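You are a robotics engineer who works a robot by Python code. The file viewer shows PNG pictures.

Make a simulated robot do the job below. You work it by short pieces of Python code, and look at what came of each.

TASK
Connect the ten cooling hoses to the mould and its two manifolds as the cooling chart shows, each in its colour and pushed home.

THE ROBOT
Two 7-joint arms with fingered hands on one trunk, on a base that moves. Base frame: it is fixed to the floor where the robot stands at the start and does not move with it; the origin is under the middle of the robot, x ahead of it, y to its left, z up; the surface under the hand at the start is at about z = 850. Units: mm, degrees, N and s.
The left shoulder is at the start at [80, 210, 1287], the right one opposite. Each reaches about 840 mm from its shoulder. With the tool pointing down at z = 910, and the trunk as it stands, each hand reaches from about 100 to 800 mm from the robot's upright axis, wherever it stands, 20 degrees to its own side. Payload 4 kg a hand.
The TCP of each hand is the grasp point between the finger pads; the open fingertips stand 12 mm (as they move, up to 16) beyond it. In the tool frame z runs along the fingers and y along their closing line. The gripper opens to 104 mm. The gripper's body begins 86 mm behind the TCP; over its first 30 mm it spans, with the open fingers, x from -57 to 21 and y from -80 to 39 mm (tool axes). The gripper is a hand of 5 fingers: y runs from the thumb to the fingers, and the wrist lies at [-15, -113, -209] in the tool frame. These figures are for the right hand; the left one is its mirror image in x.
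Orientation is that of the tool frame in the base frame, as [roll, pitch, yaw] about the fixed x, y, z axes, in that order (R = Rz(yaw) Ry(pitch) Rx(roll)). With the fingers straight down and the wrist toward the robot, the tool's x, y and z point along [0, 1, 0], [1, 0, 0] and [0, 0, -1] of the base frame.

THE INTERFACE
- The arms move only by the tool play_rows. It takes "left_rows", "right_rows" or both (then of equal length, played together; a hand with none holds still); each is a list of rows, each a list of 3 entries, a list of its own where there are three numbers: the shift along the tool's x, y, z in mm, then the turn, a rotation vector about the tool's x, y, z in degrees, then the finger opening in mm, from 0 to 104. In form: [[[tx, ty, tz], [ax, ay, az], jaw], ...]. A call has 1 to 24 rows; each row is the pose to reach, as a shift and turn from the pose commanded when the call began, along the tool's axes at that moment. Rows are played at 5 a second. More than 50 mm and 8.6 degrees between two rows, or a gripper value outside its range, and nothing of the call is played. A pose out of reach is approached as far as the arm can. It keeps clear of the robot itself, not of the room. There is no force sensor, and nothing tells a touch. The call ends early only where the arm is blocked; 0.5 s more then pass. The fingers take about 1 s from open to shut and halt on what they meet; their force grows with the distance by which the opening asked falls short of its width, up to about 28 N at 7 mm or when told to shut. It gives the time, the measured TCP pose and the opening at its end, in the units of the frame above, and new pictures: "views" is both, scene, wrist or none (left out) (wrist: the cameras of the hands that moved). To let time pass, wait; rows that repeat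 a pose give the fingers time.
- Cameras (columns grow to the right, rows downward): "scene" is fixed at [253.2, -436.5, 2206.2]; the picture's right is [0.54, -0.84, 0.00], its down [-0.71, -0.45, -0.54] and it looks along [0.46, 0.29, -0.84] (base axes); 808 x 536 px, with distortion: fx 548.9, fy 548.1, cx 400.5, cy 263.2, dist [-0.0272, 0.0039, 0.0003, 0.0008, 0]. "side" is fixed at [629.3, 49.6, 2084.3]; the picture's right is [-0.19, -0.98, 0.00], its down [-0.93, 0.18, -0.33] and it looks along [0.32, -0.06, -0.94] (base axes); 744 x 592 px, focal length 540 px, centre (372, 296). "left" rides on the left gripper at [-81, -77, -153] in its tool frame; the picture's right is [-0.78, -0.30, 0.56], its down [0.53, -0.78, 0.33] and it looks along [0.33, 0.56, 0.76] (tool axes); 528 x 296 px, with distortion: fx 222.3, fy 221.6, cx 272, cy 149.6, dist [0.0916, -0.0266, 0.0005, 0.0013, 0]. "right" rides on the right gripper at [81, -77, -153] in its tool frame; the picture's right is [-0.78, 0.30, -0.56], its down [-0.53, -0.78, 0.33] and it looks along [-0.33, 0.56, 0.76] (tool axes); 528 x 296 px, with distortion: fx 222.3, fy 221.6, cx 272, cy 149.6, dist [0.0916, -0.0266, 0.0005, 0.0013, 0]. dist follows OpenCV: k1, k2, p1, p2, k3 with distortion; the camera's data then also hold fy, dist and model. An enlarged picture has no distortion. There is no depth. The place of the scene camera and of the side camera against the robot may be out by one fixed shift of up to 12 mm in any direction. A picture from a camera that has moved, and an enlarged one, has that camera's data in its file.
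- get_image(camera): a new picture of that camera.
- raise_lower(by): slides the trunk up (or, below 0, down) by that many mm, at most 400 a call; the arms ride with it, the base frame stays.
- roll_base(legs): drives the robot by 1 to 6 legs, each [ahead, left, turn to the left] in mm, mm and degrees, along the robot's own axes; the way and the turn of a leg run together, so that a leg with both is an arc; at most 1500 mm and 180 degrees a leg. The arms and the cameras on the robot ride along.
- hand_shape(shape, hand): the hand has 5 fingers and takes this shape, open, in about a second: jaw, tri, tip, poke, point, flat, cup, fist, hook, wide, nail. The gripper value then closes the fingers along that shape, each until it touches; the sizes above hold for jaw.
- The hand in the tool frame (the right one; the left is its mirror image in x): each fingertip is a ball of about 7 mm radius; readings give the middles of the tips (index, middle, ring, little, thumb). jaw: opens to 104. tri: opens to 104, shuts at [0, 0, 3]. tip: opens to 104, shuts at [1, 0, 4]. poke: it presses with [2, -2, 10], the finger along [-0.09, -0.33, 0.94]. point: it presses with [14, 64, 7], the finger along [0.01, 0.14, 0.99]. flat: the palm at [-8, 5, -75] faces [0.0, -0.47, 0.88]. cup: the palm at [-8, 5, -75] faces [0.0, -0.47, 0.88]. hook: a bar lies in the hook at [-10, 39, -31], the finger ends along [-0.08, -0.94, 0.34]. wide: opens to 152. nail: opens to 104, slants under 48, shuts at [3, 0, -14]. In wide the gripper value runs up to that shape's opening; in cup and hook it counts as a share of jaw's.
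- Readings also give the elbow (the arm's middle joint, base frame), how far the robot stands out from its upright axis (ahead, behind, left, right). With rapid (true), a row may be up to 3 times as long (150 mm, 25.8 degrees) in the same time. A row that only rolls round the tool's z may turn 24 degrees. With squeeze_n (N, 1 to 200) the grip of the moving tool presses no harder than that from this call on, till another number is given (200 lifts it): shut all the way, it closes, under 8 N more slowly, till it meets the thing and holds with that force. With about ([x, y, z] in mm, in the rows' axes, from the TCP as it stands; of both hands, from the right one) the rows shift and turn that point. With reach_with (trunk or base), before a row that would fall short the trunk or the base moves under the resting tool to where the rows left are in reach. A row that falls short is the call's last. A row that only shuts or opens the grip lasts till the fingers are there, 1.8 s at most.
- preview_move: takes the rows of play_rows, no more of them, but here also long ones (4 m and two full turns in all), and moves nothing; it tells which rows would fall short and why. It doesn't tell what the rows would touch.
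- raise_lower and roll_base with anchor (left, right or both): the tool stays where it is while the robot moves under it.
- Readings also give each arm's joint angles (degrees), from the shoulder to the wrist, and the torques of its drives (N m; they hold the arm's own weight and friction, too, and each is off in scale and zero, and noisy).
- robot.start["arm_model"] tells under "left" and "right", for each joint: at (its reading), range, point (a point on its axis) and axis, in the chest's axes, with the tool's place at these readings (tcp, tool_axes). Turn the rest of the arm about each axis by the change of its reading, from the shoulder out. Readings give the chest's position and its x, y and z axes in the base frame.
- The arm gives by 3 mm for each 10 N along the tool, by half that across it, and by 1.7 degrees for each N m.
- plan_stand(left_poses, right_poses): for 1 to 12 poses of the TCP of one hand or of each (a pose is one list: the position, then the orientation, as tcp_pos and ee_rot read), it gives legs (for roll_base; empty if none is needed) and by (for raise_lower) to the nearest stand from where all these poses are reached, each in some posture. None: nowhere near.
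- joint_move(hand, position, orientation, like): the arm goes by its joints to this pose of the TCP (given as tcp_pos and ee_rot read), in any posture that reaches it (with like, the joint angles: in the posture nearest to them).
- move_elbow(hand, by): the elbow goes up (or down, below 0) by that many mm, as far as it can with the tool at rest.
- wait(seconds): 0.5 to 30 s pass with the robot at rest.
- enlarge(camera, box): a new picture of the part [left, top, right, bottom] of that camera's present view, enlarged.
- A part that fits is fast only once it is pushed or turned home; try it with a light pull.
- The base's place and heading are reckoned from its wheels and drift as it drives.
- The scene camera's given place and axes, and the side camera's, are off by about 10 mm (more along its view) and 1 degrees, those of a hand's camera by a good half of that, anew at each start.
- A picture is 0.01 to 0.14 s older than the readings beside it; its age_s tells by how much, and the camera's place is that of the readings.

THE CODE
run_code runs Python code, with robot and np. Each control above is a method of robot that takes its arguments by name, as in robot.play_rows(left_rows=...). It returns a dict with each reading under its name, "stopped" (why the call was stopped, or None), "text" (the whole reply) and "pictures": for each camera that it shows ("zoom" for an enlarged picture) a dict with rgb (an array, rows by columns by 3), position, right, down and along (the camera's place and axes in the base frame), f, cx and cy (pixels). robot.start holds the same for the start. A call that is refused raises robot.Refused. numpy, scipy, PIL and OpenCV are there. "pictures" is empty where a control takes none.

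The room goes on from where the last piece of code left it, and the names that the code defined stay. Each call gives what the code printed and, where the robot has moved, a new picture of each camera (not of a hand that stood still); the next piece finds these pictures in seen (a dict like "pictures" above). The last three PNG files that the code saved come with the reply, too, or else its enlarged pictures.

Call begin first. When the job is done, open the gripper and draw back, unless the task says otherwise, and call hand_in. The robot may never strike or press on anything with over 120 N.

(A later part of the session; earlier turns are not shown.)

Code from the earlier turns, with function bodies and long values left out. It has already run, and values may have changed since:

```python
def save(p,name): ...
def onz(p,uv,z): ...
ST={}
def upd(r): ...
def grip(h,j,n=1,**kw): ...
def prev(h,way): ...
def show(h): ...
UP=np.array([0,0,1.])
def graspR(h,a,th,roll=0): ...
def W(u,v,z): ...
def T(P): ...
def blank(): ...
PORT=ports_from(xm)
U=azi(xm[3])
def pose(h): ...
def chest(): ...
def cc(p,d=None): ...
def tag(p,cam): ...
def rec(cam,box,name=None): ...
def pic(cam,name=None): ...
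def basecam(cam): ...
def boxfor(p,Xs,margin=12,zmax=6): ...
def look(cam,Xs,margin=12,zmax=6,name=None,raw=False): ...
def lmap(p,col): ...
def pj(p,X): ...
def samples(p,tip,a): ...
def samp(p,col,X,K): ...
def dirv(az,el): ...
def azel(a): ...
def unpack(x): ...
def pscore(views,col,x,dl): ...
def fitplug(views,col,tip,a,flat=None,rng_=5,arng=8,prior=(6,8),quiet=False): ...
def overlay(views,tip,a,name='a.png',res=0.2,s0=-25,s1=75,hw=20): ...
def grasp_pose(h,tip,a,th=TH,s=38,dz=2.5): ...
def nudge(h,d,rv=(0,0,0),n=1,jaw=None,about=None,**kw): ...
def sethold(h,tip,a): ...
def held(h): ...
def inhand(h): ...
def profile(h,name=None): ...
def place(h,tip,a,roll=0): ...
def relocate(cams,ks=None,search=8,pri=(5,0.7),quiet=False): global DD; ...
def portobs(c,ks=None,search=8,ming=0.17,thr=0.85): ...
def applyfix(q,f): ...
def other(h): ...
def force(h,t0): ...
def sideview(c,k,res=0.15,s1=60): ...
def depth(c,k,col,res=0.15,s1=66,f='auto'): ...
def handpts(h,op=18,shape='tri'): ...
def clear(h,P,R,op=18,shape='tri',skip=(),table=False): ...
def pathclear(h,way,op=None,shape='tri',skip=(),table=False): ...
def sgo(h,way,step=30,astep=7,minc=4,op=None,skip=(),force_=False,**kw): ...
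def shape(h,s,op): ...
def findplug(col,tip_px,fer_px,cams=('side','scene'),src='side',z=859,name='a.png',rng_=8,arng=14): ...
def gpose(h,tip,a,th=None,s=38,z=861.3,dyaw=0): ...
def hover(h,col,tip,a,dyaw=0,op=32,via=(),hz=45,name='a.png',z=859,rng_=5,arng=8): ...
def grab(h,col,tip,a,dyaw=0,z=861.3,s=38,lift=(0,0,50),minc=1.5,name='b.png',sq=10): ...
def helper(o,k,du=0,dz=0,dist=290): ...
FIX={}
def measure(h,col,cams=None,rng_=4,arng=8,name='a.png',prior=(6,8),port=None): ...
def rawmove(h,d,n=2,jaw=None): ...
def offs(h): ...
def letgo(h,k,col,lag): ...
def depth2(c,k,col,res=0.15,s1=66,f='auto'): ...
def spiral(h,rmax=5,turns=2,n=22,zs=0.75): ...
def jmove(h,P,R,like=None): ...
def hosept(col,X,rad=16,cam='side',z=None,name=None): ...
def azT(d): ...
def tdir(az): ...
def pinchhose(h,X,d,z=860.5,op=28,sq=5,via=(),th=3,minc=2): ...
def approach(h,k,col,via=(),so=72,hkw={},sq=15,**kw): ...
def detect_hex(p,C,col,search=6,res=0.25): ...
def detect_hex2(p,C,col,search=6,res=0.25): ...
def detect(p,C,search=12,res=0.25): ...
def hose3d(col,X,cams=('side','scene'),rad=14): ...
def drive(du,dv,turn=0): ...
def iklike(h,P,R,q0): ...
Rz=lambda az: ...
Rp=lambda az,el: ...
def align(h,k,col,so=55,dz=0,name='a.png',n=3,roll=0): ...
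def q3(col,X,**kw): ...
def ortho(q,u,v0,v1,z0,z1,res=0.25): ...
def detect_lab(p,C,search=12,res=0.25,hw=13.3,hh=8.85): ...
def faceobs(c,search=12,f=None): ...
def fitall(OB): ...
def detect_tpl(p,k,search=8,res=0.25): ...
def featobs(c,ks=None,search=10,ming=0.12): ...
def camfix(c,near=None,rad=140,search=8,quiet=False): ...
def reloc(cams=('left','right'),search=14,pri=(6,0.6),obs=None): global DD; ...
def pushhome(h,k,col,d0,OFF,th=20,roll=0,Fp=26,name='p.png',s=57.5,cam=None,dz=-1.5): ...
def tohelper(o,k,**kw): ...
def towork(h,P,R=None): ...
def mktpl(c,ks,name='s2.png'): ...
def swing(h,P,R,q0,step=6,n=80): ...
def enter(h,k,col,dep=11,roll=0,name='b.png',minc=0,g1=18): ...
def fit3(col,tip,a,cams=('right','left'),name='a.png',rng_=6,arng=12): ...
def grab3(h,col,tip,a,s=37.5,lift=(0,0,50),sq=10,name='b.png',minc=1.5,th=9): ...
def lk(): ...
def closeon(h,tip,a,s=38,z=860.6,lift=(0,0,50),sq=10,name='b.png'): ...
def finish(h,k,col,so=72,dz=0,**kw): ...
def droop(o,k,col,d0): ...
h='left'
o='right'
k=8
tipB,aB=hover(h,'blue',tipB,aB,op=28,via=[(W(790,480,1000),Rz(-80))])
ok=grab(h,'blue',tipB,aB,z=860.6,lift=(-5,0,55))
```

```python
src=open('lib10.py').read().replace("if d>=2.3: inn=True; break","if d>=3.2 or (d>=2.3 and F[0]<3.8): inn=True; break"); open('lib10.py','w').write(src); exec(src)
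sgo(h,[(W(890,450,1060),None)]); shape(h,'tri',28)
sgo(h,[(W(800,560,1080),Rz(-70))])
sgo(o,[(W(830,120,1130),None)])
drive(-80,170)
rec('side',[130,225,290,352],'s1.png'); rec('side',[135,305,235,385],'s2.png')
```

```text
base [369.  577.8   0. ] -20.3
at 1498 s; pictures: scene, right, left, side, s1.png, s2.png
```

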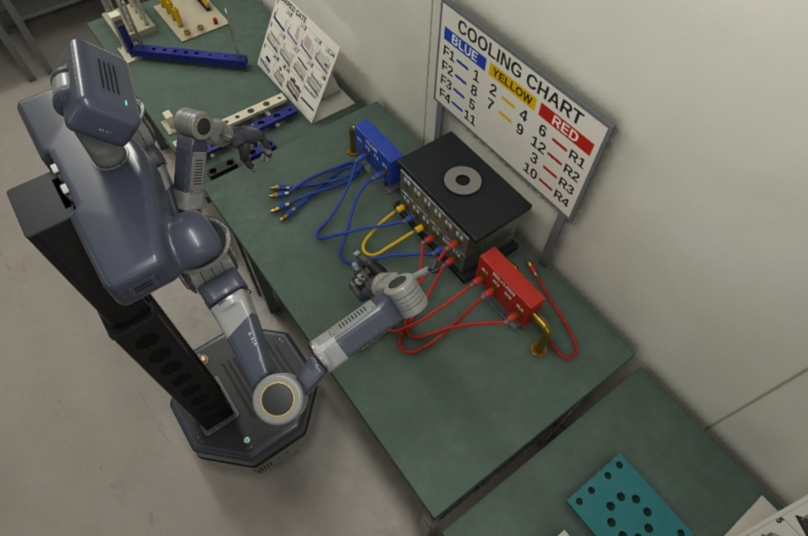

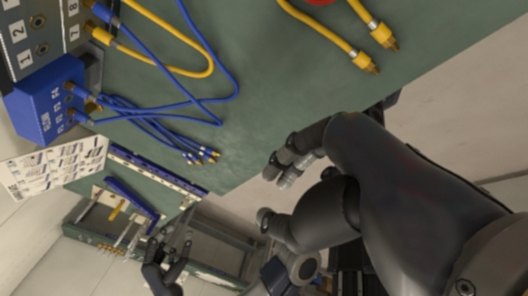

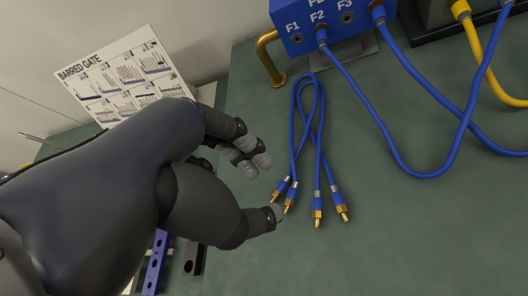

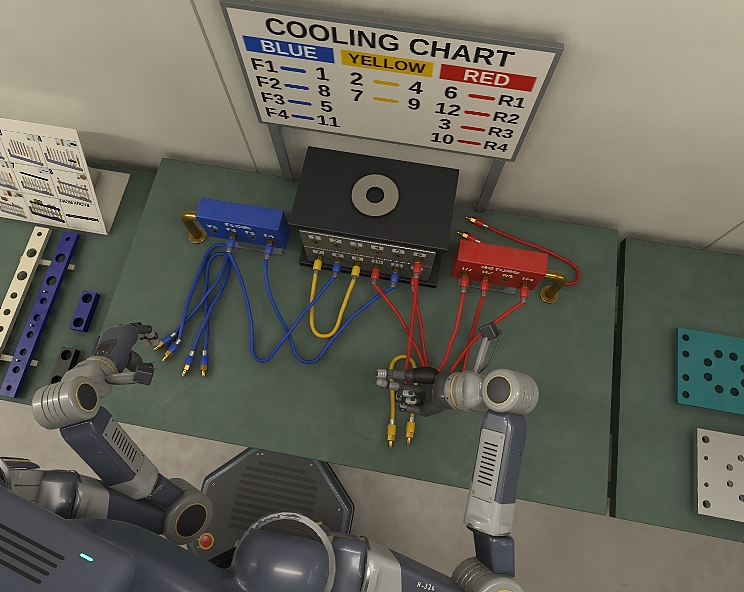

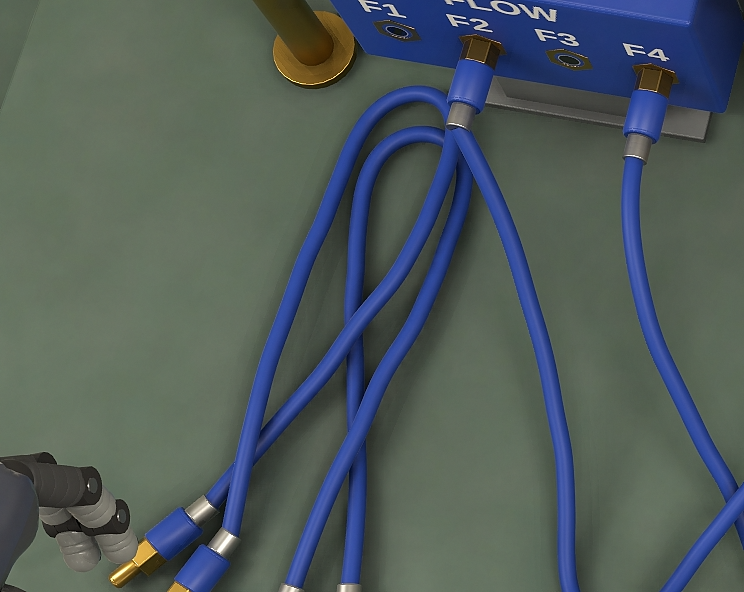

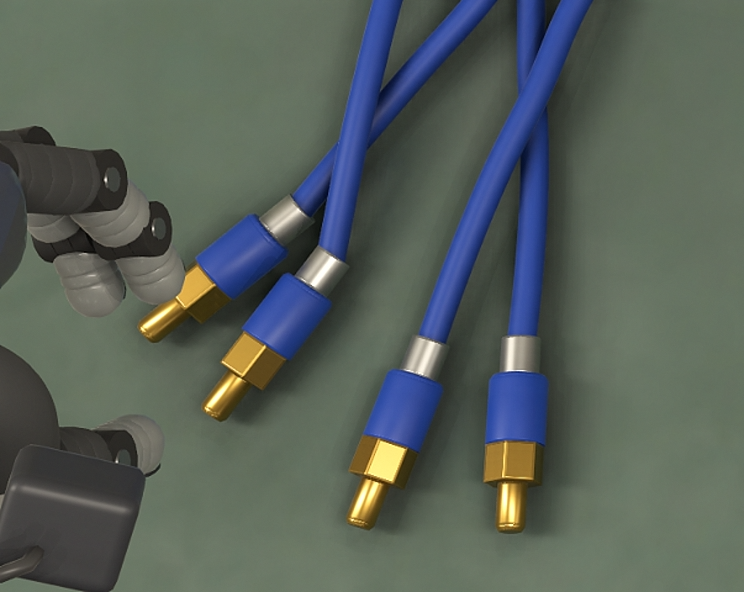

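```python
reloc()
tipB,aB=findplug('blue',(183.6,376),(192,353),cams=('side','scene'),rng_=4,arng=6)
tq2,aq2=findplug('blue',(203.6,376.5),(204.8,352.5),cams=('side','scene'),rng_=4,arng=6,name='b.png')
P,R=gpose(h,tipB,aB)
print(prev(h,[(W(770,740,1000),Rz(-130),None),(P+UP*45,R,None),(P,R,None)])[:300])
tipB,aB=hover(h,'blue',tipB,aB,op=23,via=[(W(770,740,1000),Rz(-130))],rng_=3,arng=4); show(h)
```

```text
DD [  5.4 -13.7] -1.41 n 15 res med 0.18 max 0.53
plug tip [714.4 747.4 858.4] az 173.1 el -2.5 sd [0.1 0.1 0.2 0.4 0.7] [('side', 59, 0.09), ('scene', 54, 0.07)]
plug tip [721.3 699.5 860.2] az -167.1 el -0.1 sd [0.2 0.1 0.3 0.3 0.3] [('side', 60, 0.18), ('scene', 52, 0.1)]
every row is in reach
left fingertips at the last pose, as now bent (base frame): [[943.0, 415.0, 858.0], [958.0, 408.0, 856.0], [993.0, 421.0, 913.0], [1005.0, 417.0, 917.0], [969.0, 450.0, 858.0]]
plug tip [714.1 746.6 859. ] az 174.7 el 0.0 sd [0.1 0.1 0.  0.3 0.3] [('left', 53, 0.05)]
left [971.  418.4 905.5] [179.9   9.3 -26.6] w 25.1 q [  29.    21.3  -25.    86.2   48.5 -115.3  -82.4] elb [780.9, 596.9, 1012.6]
at 1502 s; pictures: scene, left, side, b.png, a.png
```

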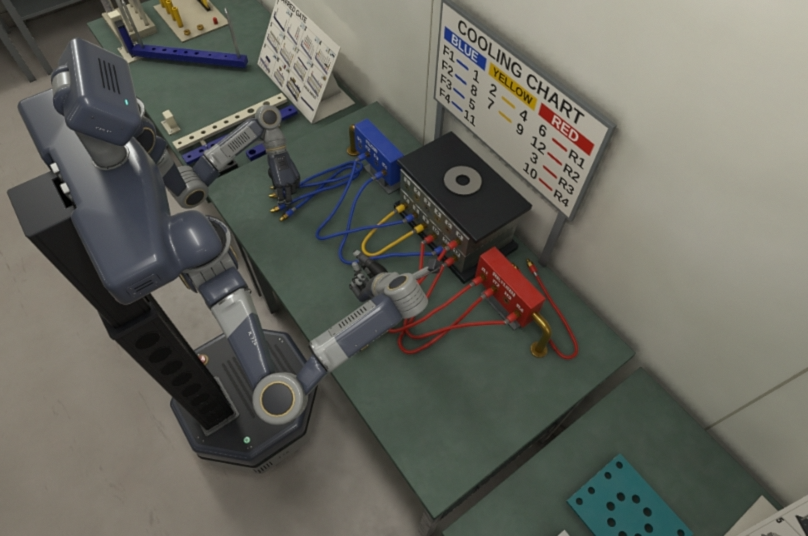

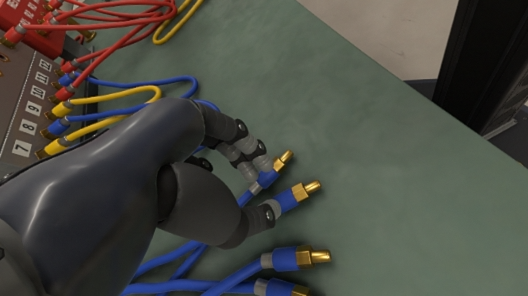

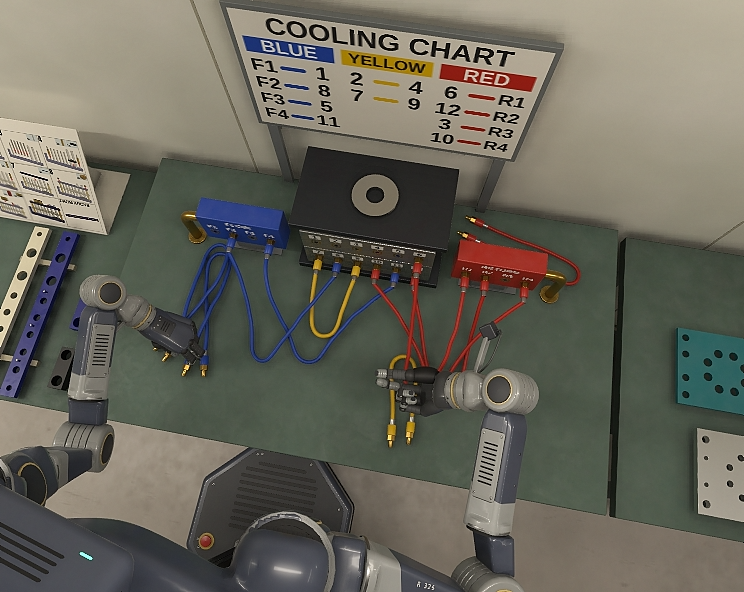

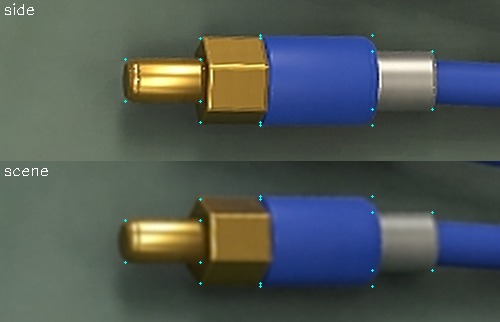

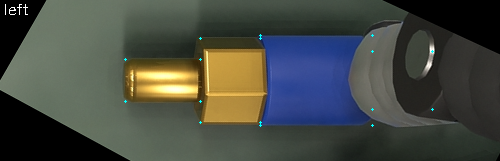

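```python
sgo(o,[(W(760,200,1130),None)])
ok=grab(h,'blue',tipB,aB,z=861.2,lift=(0,-5,55)); print(ok)
if ok:
    sgo(h,[(W(745,690,970),Rz(-170)),(W(755,630,1060),Rz(-140))],step=14,astep=6); show(h)
```

```text
at [753.6 743.4 864.2] err [-1.1 -0.4 -3. ]
  width 14.8 15.0 [[-9.5, 13.3, 3.5], [9.3, 14.2, 4.3], [0.0, -15.0, 2.5]]
True
left [ 932.1  313.7 1059.9] [179.7   9.   19.9] w 14.9 q [  13.4   24.9  -24.5  119.7   40.9 -108.3  -10.1] elb [801.1, 571.6, 1019.7]
at 1512 s; pictures: scene, right, left, side, b.png
```

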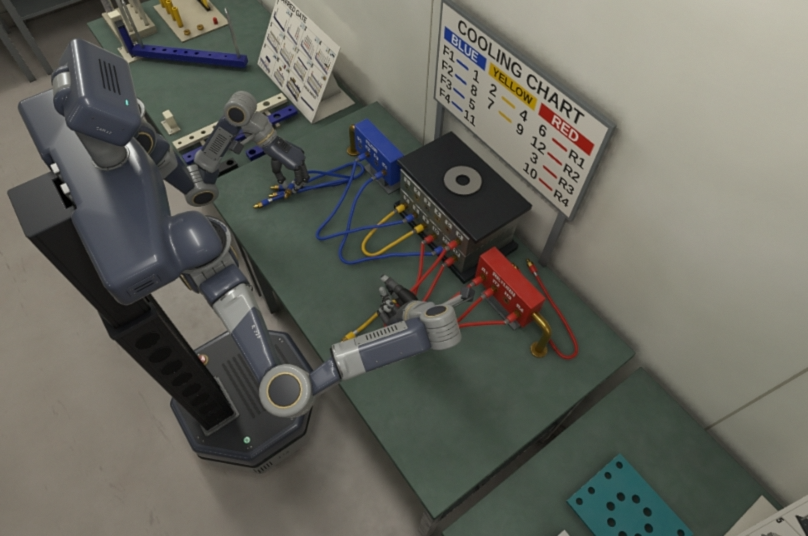

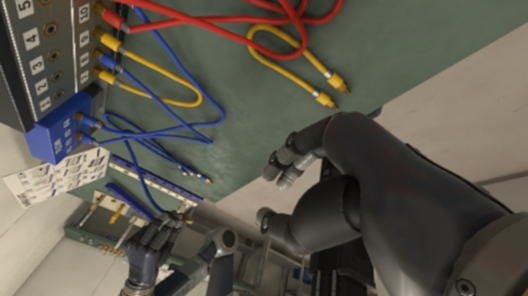

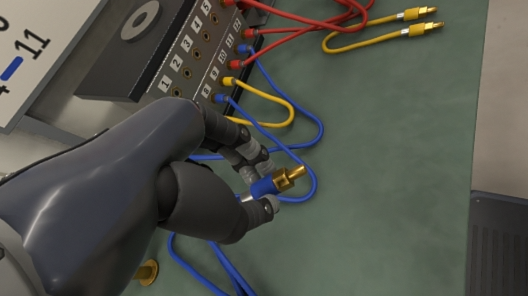

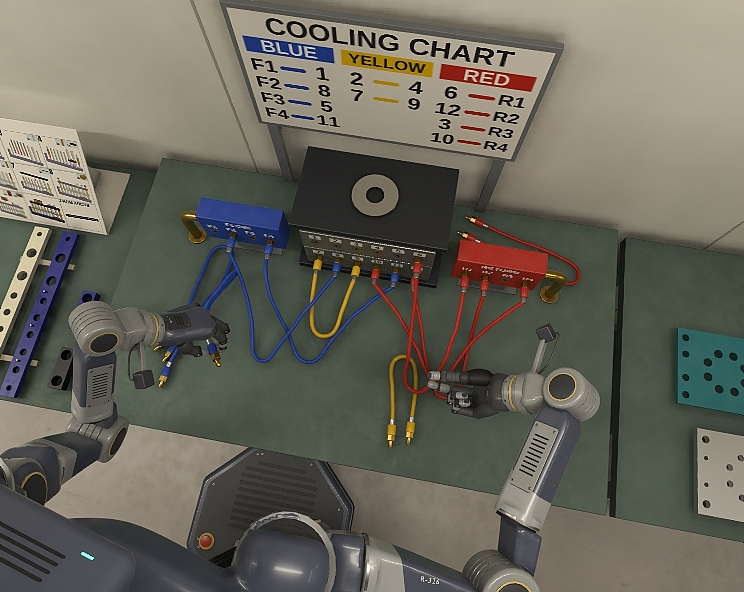

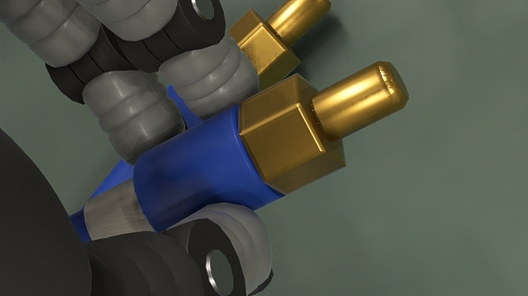

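```python
rec('side',[175,230,275,310],'s1.png'); rec('scene',[290,140,400,213],'s2.png'); rec('right',[70,95,210,174],'s3.png')
```

```text
at 1512 s; pictures: s1.png, s2.png, s3.png
```

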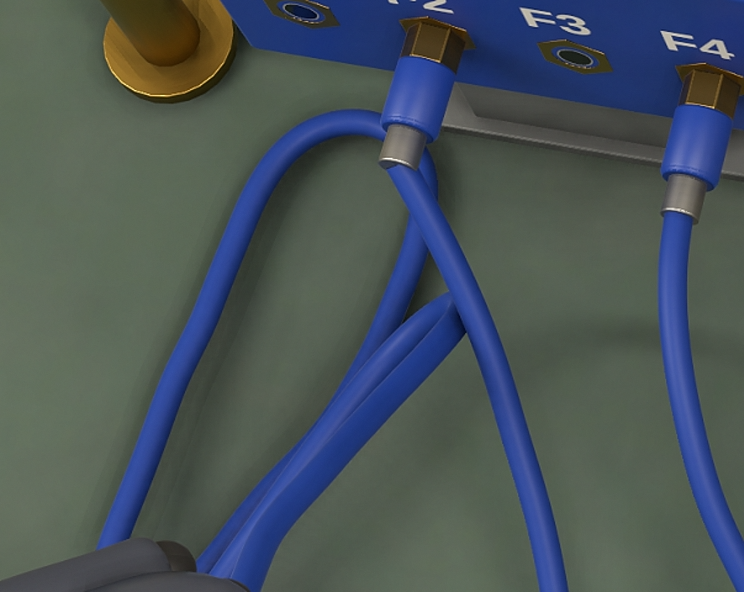

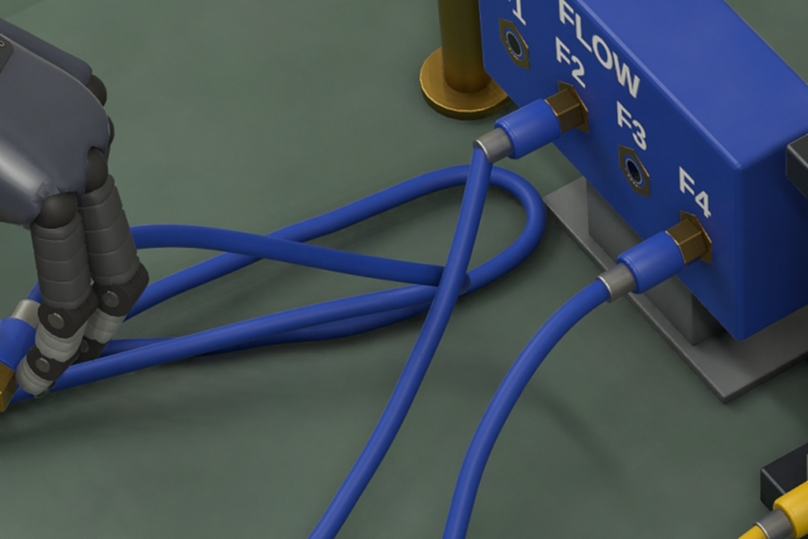

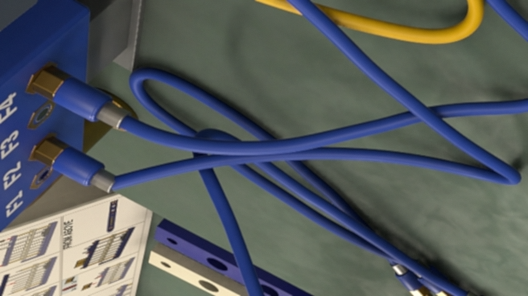

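```python
sgo(h,[(W(790,690,1100),Rz(-120)),(W(830,720,1140),Rz(-100))],step=14,astep=6); show(h)
upd(robot.raise_lower(by=100)); show(h); print(ST['chest position'])
rec('right',[0,0,528,296],'s3.png')
```

```text
left [1032.9  371.5 1140.1] [179.9   9.1  60.1] w 13.3 q [  22.5   44.1  -25.5  118.2   32.6 -115.5   21.4] elb [889.5, 591.6, 1068.3]
left [1032.5  369.6 1238.3] [179.9   9.1  60.1] w 0.0 q [  23.4   44.4  -26.8  118.3   33.3 -115.2   22.2] elb [888.4, 596.2, 1168.6]
[547.1, 401.1, 1397.0]
at 1518 s; pictures: scene, right, left, side, s3.png
```

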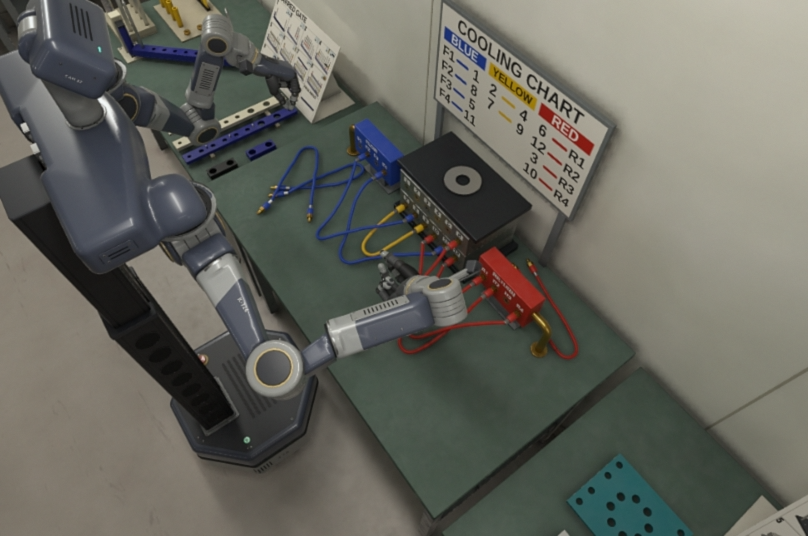

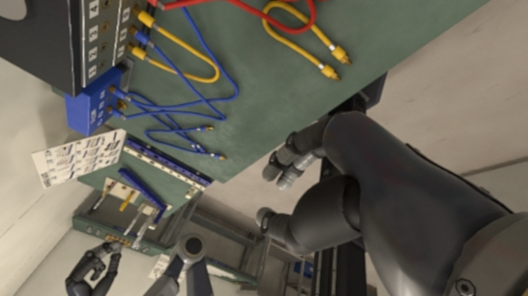

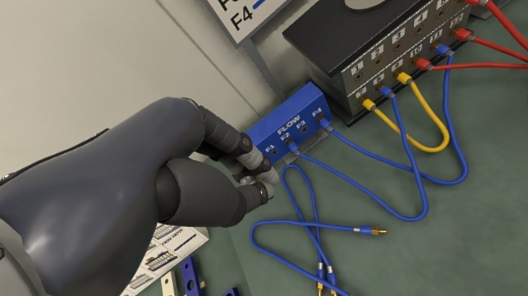

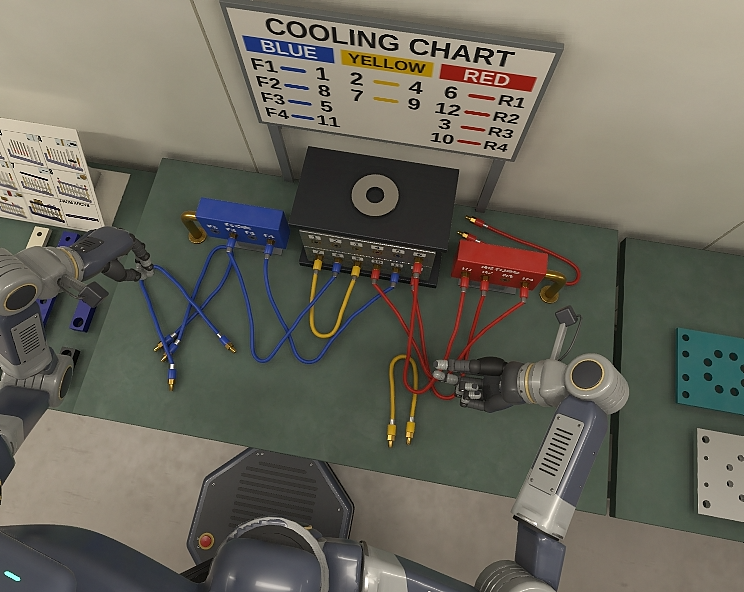

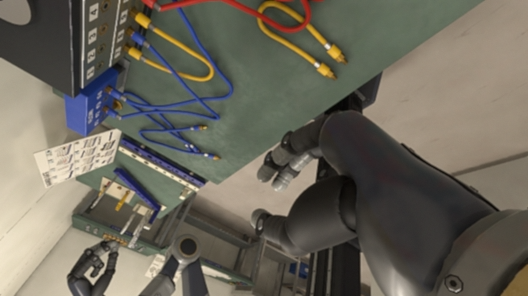

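```python
grip(h,30,2)
upd(robot.raise_lower(by=-100)); print(ST['chest position'])
sgo(h,[(W(780,760,1050),Rz(-110))])
tipB,aB=findplug('blue',(236,352),(219,336),cams=('side','scene'),rng_=6,arng=10)
reloc()
tipB,aB=hover(h,'blue',tipB,aB,op=30); show(h)
rec('side',[120,230,290,400],'s1.png')
```

```text
[545.9, 401.8, 1299.9]
plug tip [790.  643.9 859.9] az -125.5 el 1.7 sd [0.1 0.1 0.1 0.2 0.5] [('side', 57, 0.17), ('scene', 51, 0.13)]
DD [  6.4 -13.7] -1.34 n 23 res med 0.18 max 0.37
plug tip [790.5 644.3 859. ] az -126.0 el 0.0 sd [0.1 0.1 0.1 0.2 0.3] [('left', 55, 0.08)]
left [1003.7  337.   906.8] [-179.7    9.2   34.3] w 31.7 q [ 35.1   9.  -39.6 101.3  30.5 -79.1 -25. ] elb [718.7, 591.9, 1000.2]
at 1524 s; pictures: scene, right, left, side, a.png, s1.png
```

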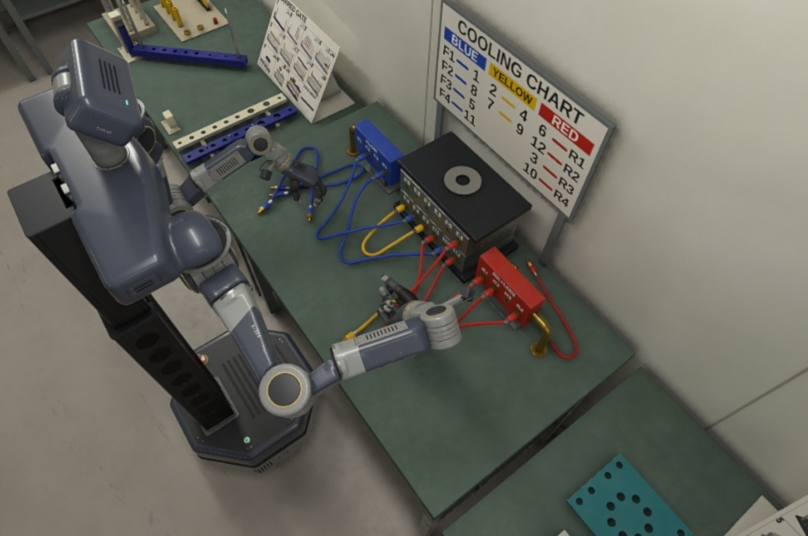

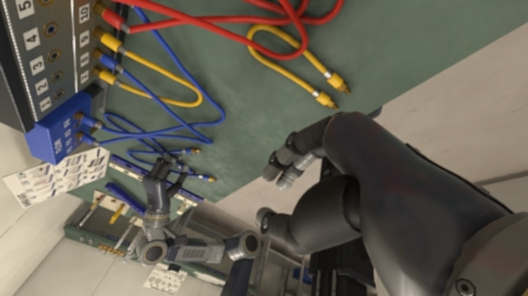

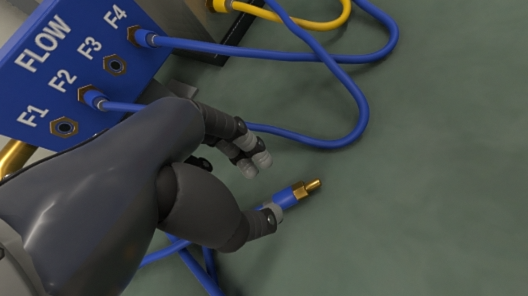

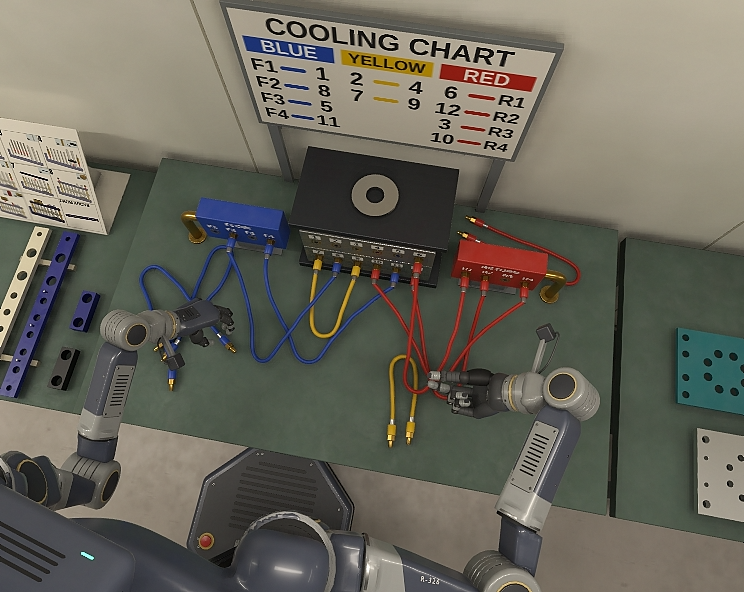

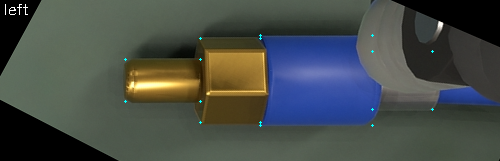

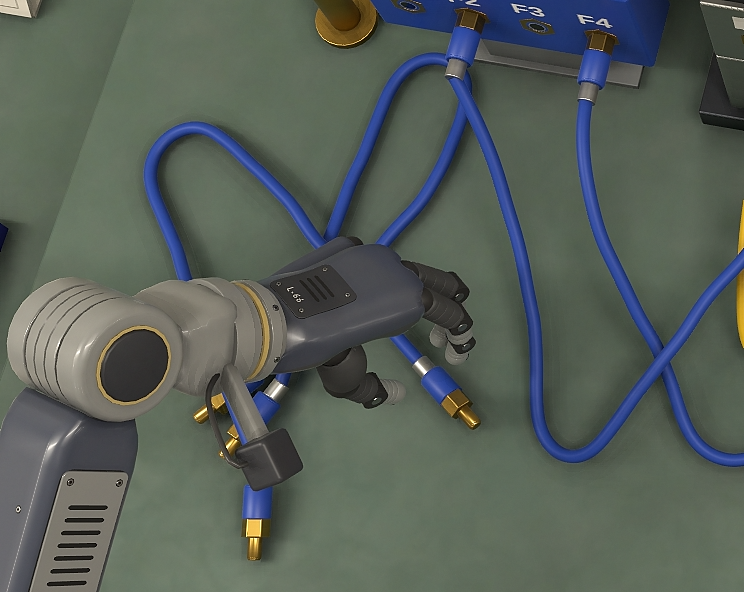

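```python
k='F3'
ok=grab(h,'blue',tipB,aB,z=860.6,lift=(0,0,55),sq=11); print(ok)
if ok:
    grip(h,0,2,squeeze_n=14)
    sgo(h,[(W(830,660,960),Rz(-80))],step=14,astep=6); upd(robot.move_elbow(hand=h,by=-150)); show(h)
    sgo(h,[(W(840,645,975),Rz(-45))],step=14,astep=6); upd(robot.move_elbow(hand=h,by=-80)); show(h)
    sgo(h,[(W(835,640,985),Rz(-10))],step=14,astep=6); show(h)
    drive(78,-10)
    sgo(o,[helper(o,k,dz=100,dist=290)])
    reloc(); FIX.clear()
    sgo(h,[place(h,PORT[k]-U*84+UP*15,U)],step=12,astep=5); show(h)
    measure(h,'blue',port=k,arng=10)
```

```text
at [813.1 675.2 863.6] err [-0.   0.3 -3. ]
  width 14.6 14.7 [[-8.3, 13.1, 4.1], [9.1, 12.9, 3.0], [-0.5, -15.7, 2.9]]
True
left [1011.8  317.1  959.5] [-179.9    9.    79.9] w 12.4 q [ 21.5  11.  -46.3 111.9  -7.1 -84.6  38.2] elb [736.8, 589.2, 1002.1]
left [1015.7  295.7  976.3] [179.6   8.9 115.3] w 12.9 q [  -6.    23.3  -35.7  101.   -24.4 -107.4   79.1] elb [790.7, 537.9, 1016.7]
left [1012.   293.8  983.2] [-179.7    9.1  150.2] w 12.9 q [ -51.5   33.3   19.7   85.5  -54.  -115.3   93.7] elb [731.8, 429.1, 1035.8]
base [448.3 563.4   0. ] -19.9
DD [  4.8 -15. ] -1.57 n 19 res med 0.31 max 0.60
left [1088.9  268.9  979.1] [179.8   9.1 160.1] w 0.0 q [ -54.3   36.9   28.2   81.   -59.9 -115.2   99. ] elb [793.9, 374.6, 1048.4]
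  fix left [ 0.5 -0.2  0.5] [0.05, 0.04, 0.01] pF1 lF1 lF2 pF3 lF3 lF4 res 0.12
  fix right [ 0.2 -1.   0.2] [-0.08, 0.08, 0.06] lF1 lF2 pF3 lF3 lF4 res 0.39
plug tip [956.  645.2 975.5] az -0.2 el 0.1 sd [6. 6. 6. 8. 8.] [('left', 0, None), ('right', 0, None)]
   sleeve mid in tool [0.  0.  3.7] tilt 9.0 yaw -0.0 w 0.0
   tip-port [-83.5   0.7  16.1]
at 1545 s; pictures: scene, right, left, side, b.png, a.png
```

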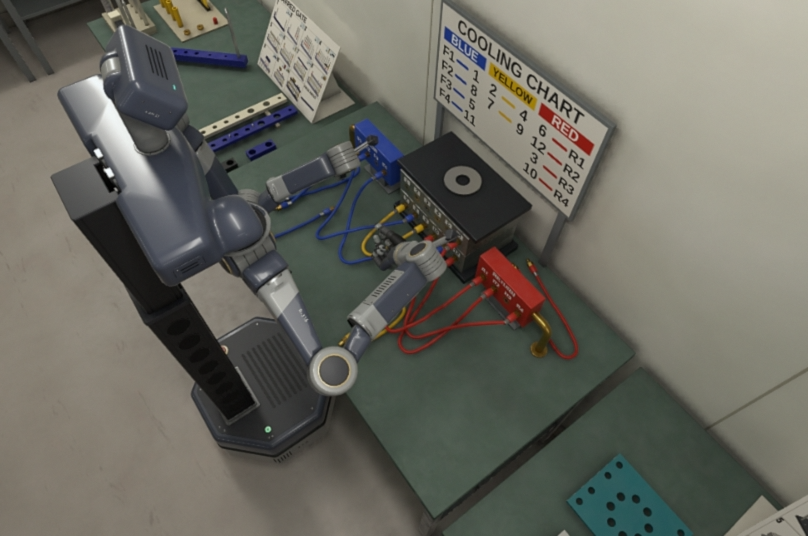

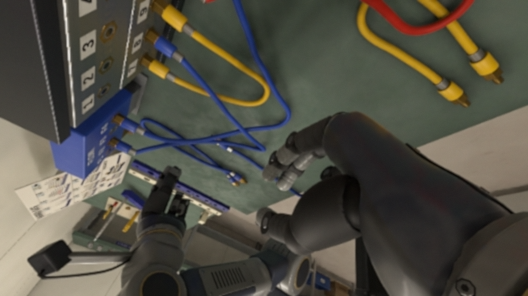

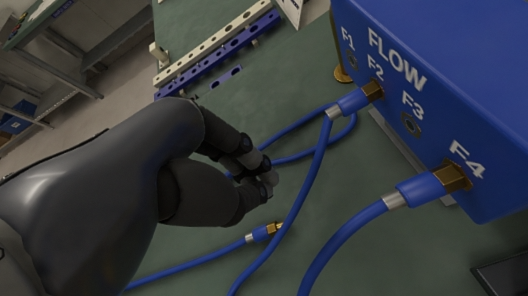

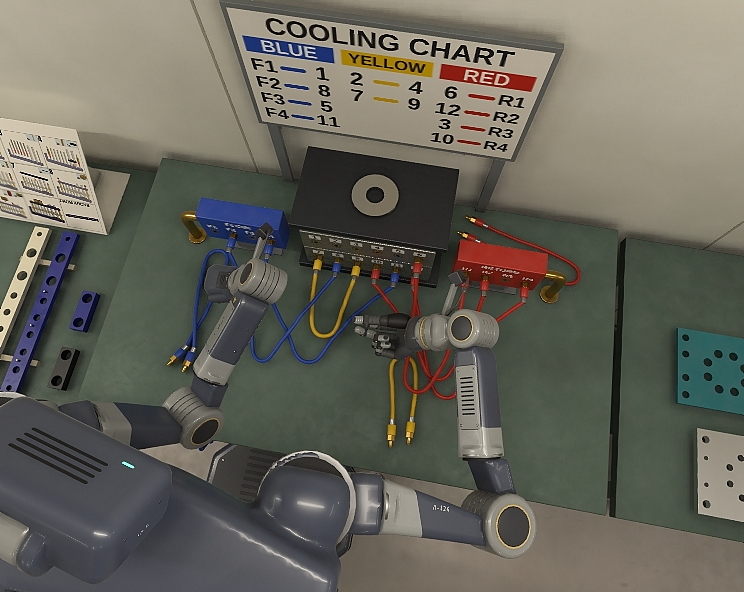

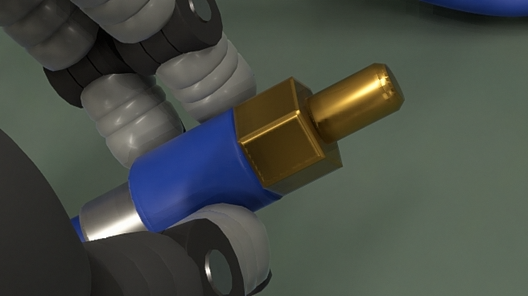

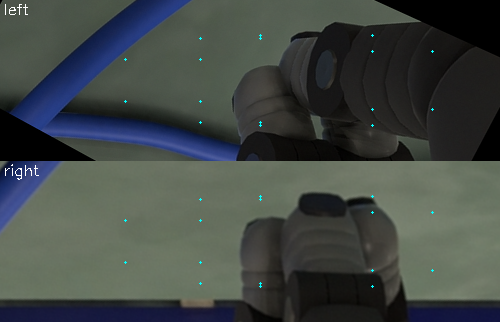

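```python
rec('scene',[200,150,380,270],'s1.png'); rec('right',[190,120,400,238],'s2.png'); rec('side',[120,320,300,463],'s3.png')
```

```text
at 1549 s; pictures: s1.png, s2.png, s3.png
```

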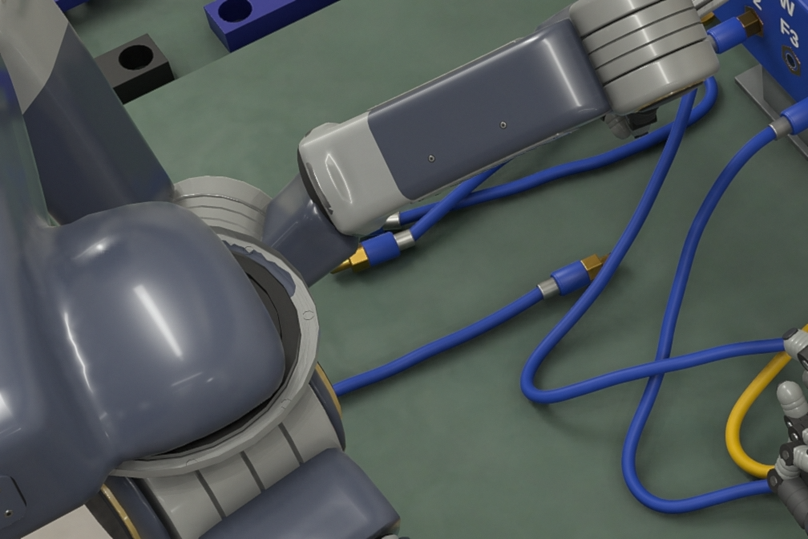

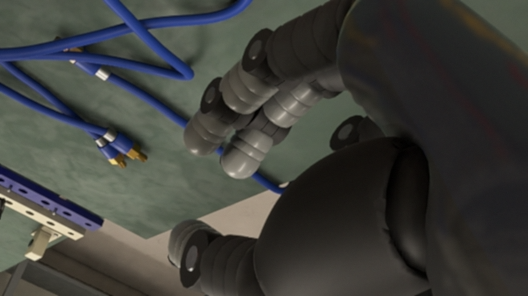

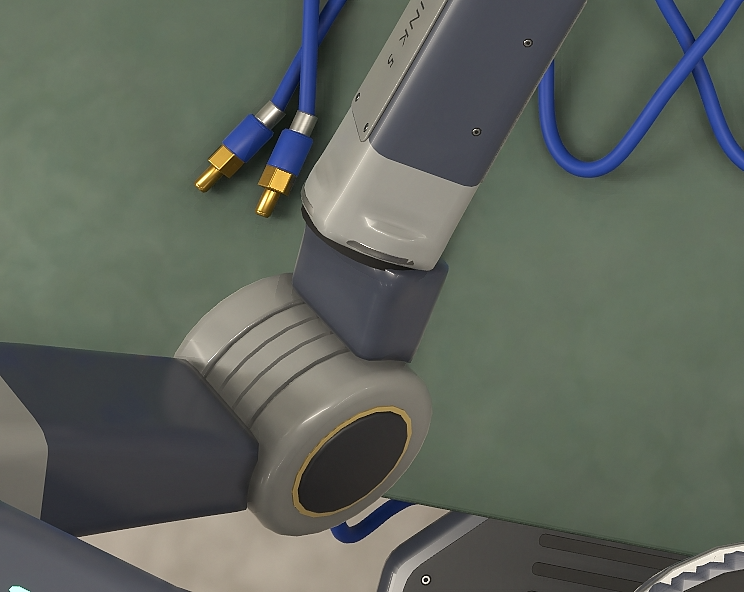

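```python
tq,aq=findplug('blue',(336,208),(321,214),src='scene',cams=('scene','left'),rng_=8,arng=12)
grip(h,30,1)
drive(-100,0)
tq_,aq_=fitplug([look('scene',[tq+aq*15,tq-aq*70],margin=6)],'blue',tq,aq,flat=859,rng_=10)
sgo(h,[(W(800,700,1000),Rz(-30))]); show(h)
rec('side',[130,310,330,469],'s1.png'); rec('scene',[200,170,380,290],'s2.png')
```

```text
plug tip [892.  643.5 859. ] az -4.2 el 0.1 sd [0.2 0.1 0.1 0.3 0.3] [('scene', 32, 0.04), ('left', 40, 0.11)]
base [345.6 566.5   0. ] -20.2
plug tip [891.7 643.6 859. ] az -3.9 el 0.0 sd [0.2 0.1 0.1 0.5 0.3] [('scene', 32, 0.05)]
left [1000.1  360.8  999.9] [180.    8.9 130.4] w 30.4 q [ -57.8   23.    34.9  107.2  -50.7 -103.9   64. ] elb [677.5, 471.3, 1017.0]
at 1564 s; pictures: scene, right, left, side, a.png, s1.png, s2.png
```

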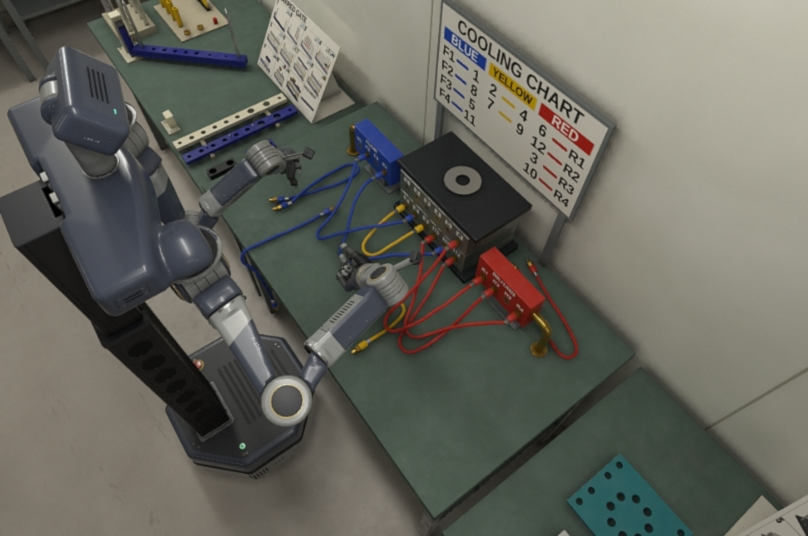

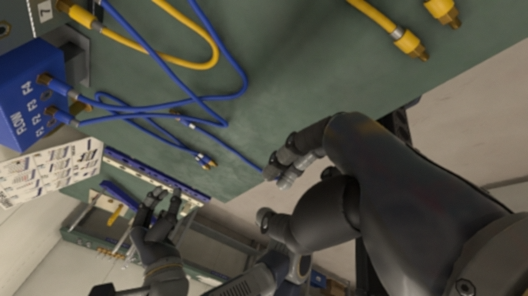

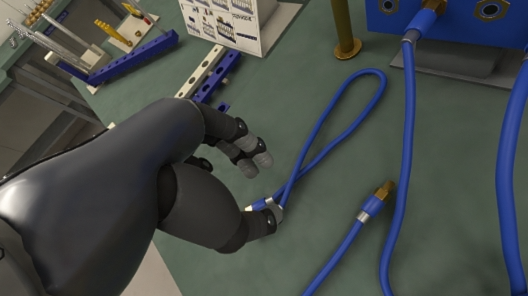

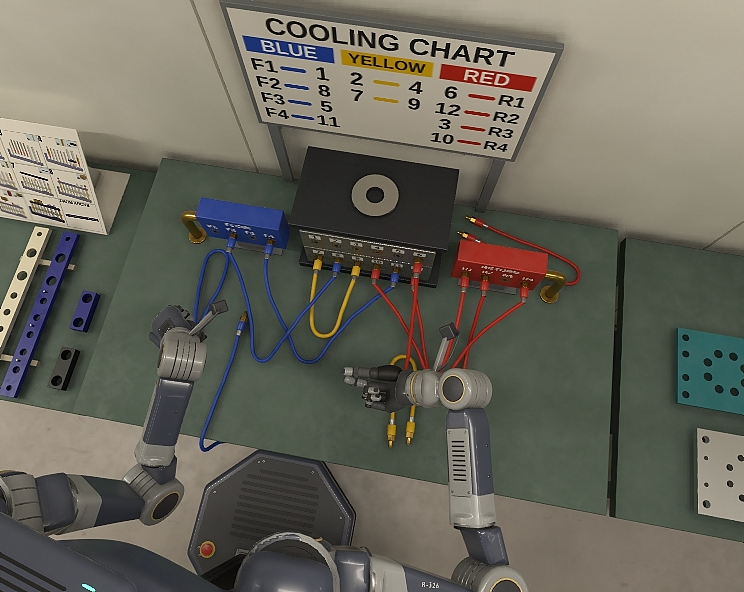

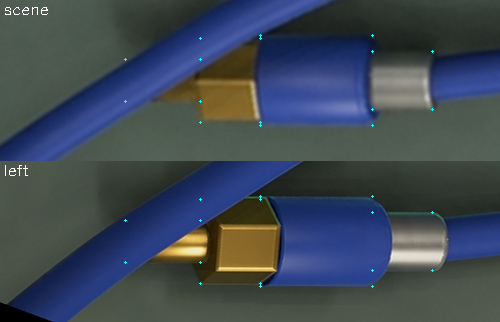

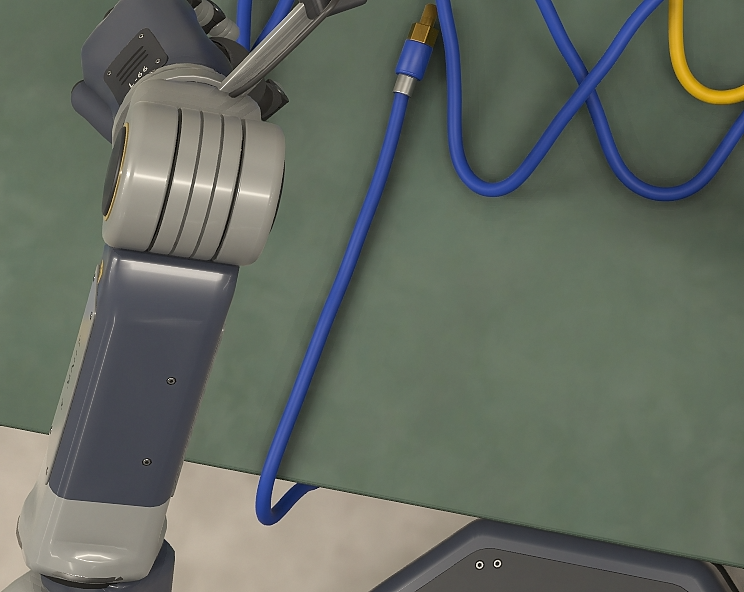

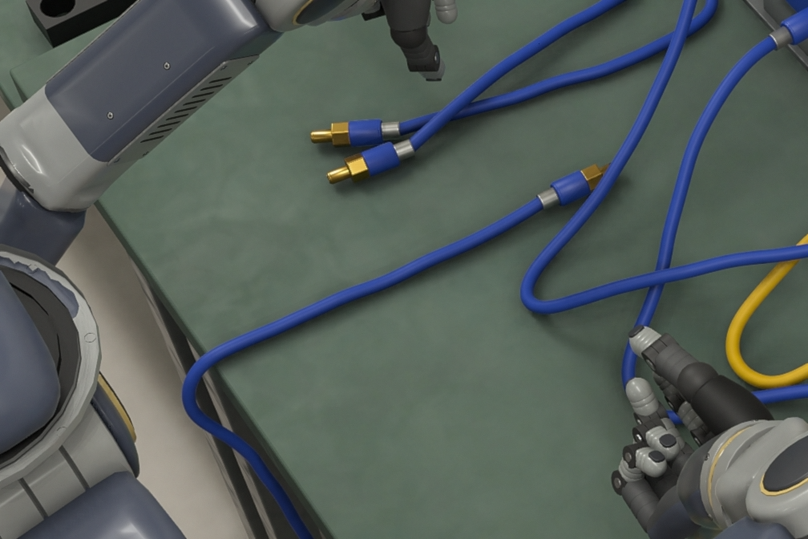

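```python
b=basecam('side')
for px in((226,372),(218,395),(211,414),(206,428),(202,442)):
    X=onz(b,px,858)
    try:
        Xi,di=q3('blue',X,rad=12); print(px,T(Xi),round(azT(di)))
    except Exception as e: print(px,e)
reloc(); blank()
```

```text
(226, 372) [741.8 650.9 857.4] 175
(218, 395) [687.6 656.6 857.9] 173
(211, 414) [643.8 660.8 857.9] 175
(206, 428) [612.3 664.  858.4] 174
(202, 442) [581.6 665.8 854. ] -171
DD [  4.  -15.4] -1.52 n 8 res med 0.24 max 0.85
at 1571 s; pictures: z.png
```

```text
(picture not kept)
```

```python
X,dd=q3('blue',W(625,662.5,858),rad=12); dd=tdir(174); print(T(X))
P,R=gpose(h,X+dd*38,dd,th=3,z=860.5)
via=[(W(720,720,990),graspR(h,tdir(-110),6))]
print(prev(h,[(via[0][0],via[0][1],None),(P+UP*45,R,None),(P,R,None),(W(700,730,960),R,None),(W(820,860,1080),R,None)])[:200])
pinchhose(h,X,dd,z=860.3,op=28,sq=10,via=via)
nudge(h,W(12,0,25),n=4); print(ST['left_gripper_width'],[ST['left_fingertips'][i] for i in(0,1,4)])
p=pose(h)[0]; save(look(h,[p+W(40,0,0),p-W(40,0,0)],margin=20),'s1.png')
```

```text
[625.1 662.8 858.1]
every row is in reach
left fingertips at the last pose, as now bent (base frame): [[1045.0, 504.0, 1076.0], [1060.0, 497.0, 1075.0], [1091.0, 514.0, 1133.0], [1101.0, 510.0, 1140.0], [1072.0, 541.0, 1
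  hose width 13.4 [[-8.1, 11.9, 2.7], [9.4, 11.4, 2.4], [-1.0, -7.8, 1.5]] [627.7 663.2 861.2]
13.4 [[-8.8, 12.2, 3.1], [9.4, 11.4, 2.4], [-1.0, -7.8, 1.5]]
at 1582 s; pictures: scene, left, side, s1.png
```

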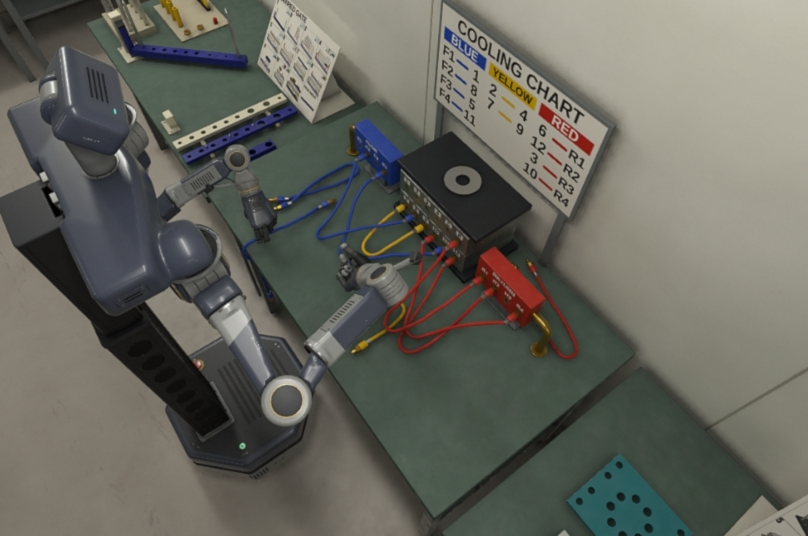

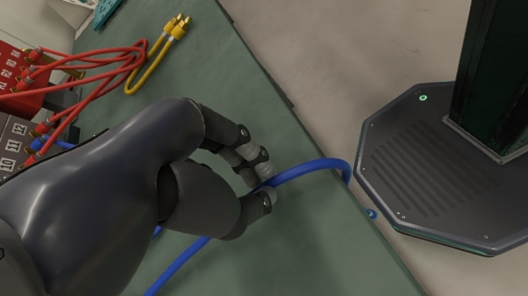

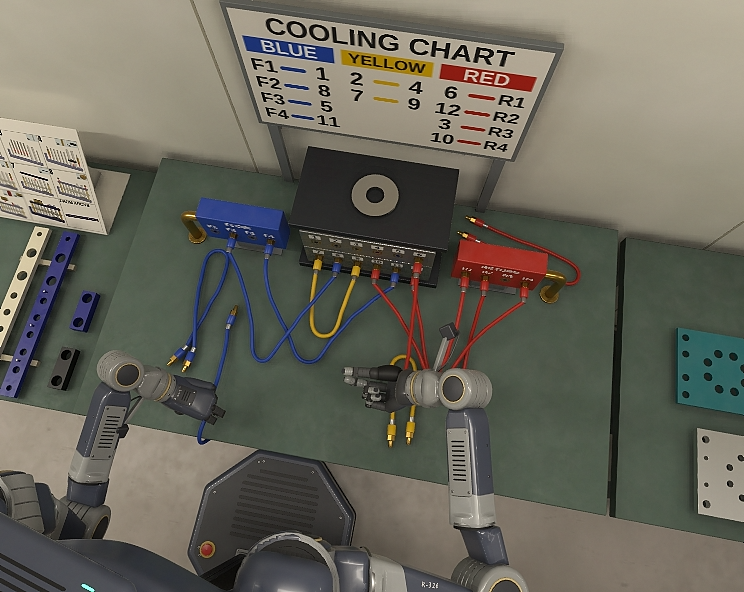

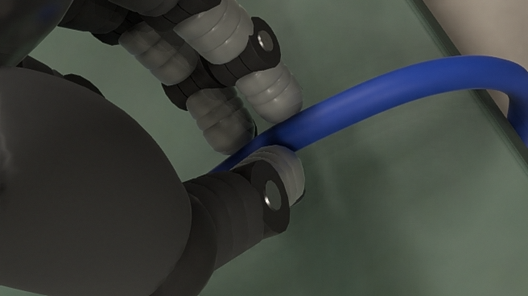

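```python
Rh_=graspR(h,tdir(168),3)
sgo(h,[(W(690,740,920),Rh_),(W(760,820,945),Rh_),(W(830,875,960),Rh_)],step=10); show(h); print([ST['left_fingertips'][i] for i in(0,1,4)])
```

```text
left [1090.3  513.6  959.6] [-179.9    2.9  -31.8] w 12.2 q [  50.3   58.9  -60.6   57.3   84.6 -104.5  -97.8] elb [874.6, 711.8, 1133.2]
[[-7.9, 10.0, 2.3], [9.5, 12.5, 4.3], [-1.0, -7.8, 1.5]]
at 1597 s; pictures: scene, left, side
```

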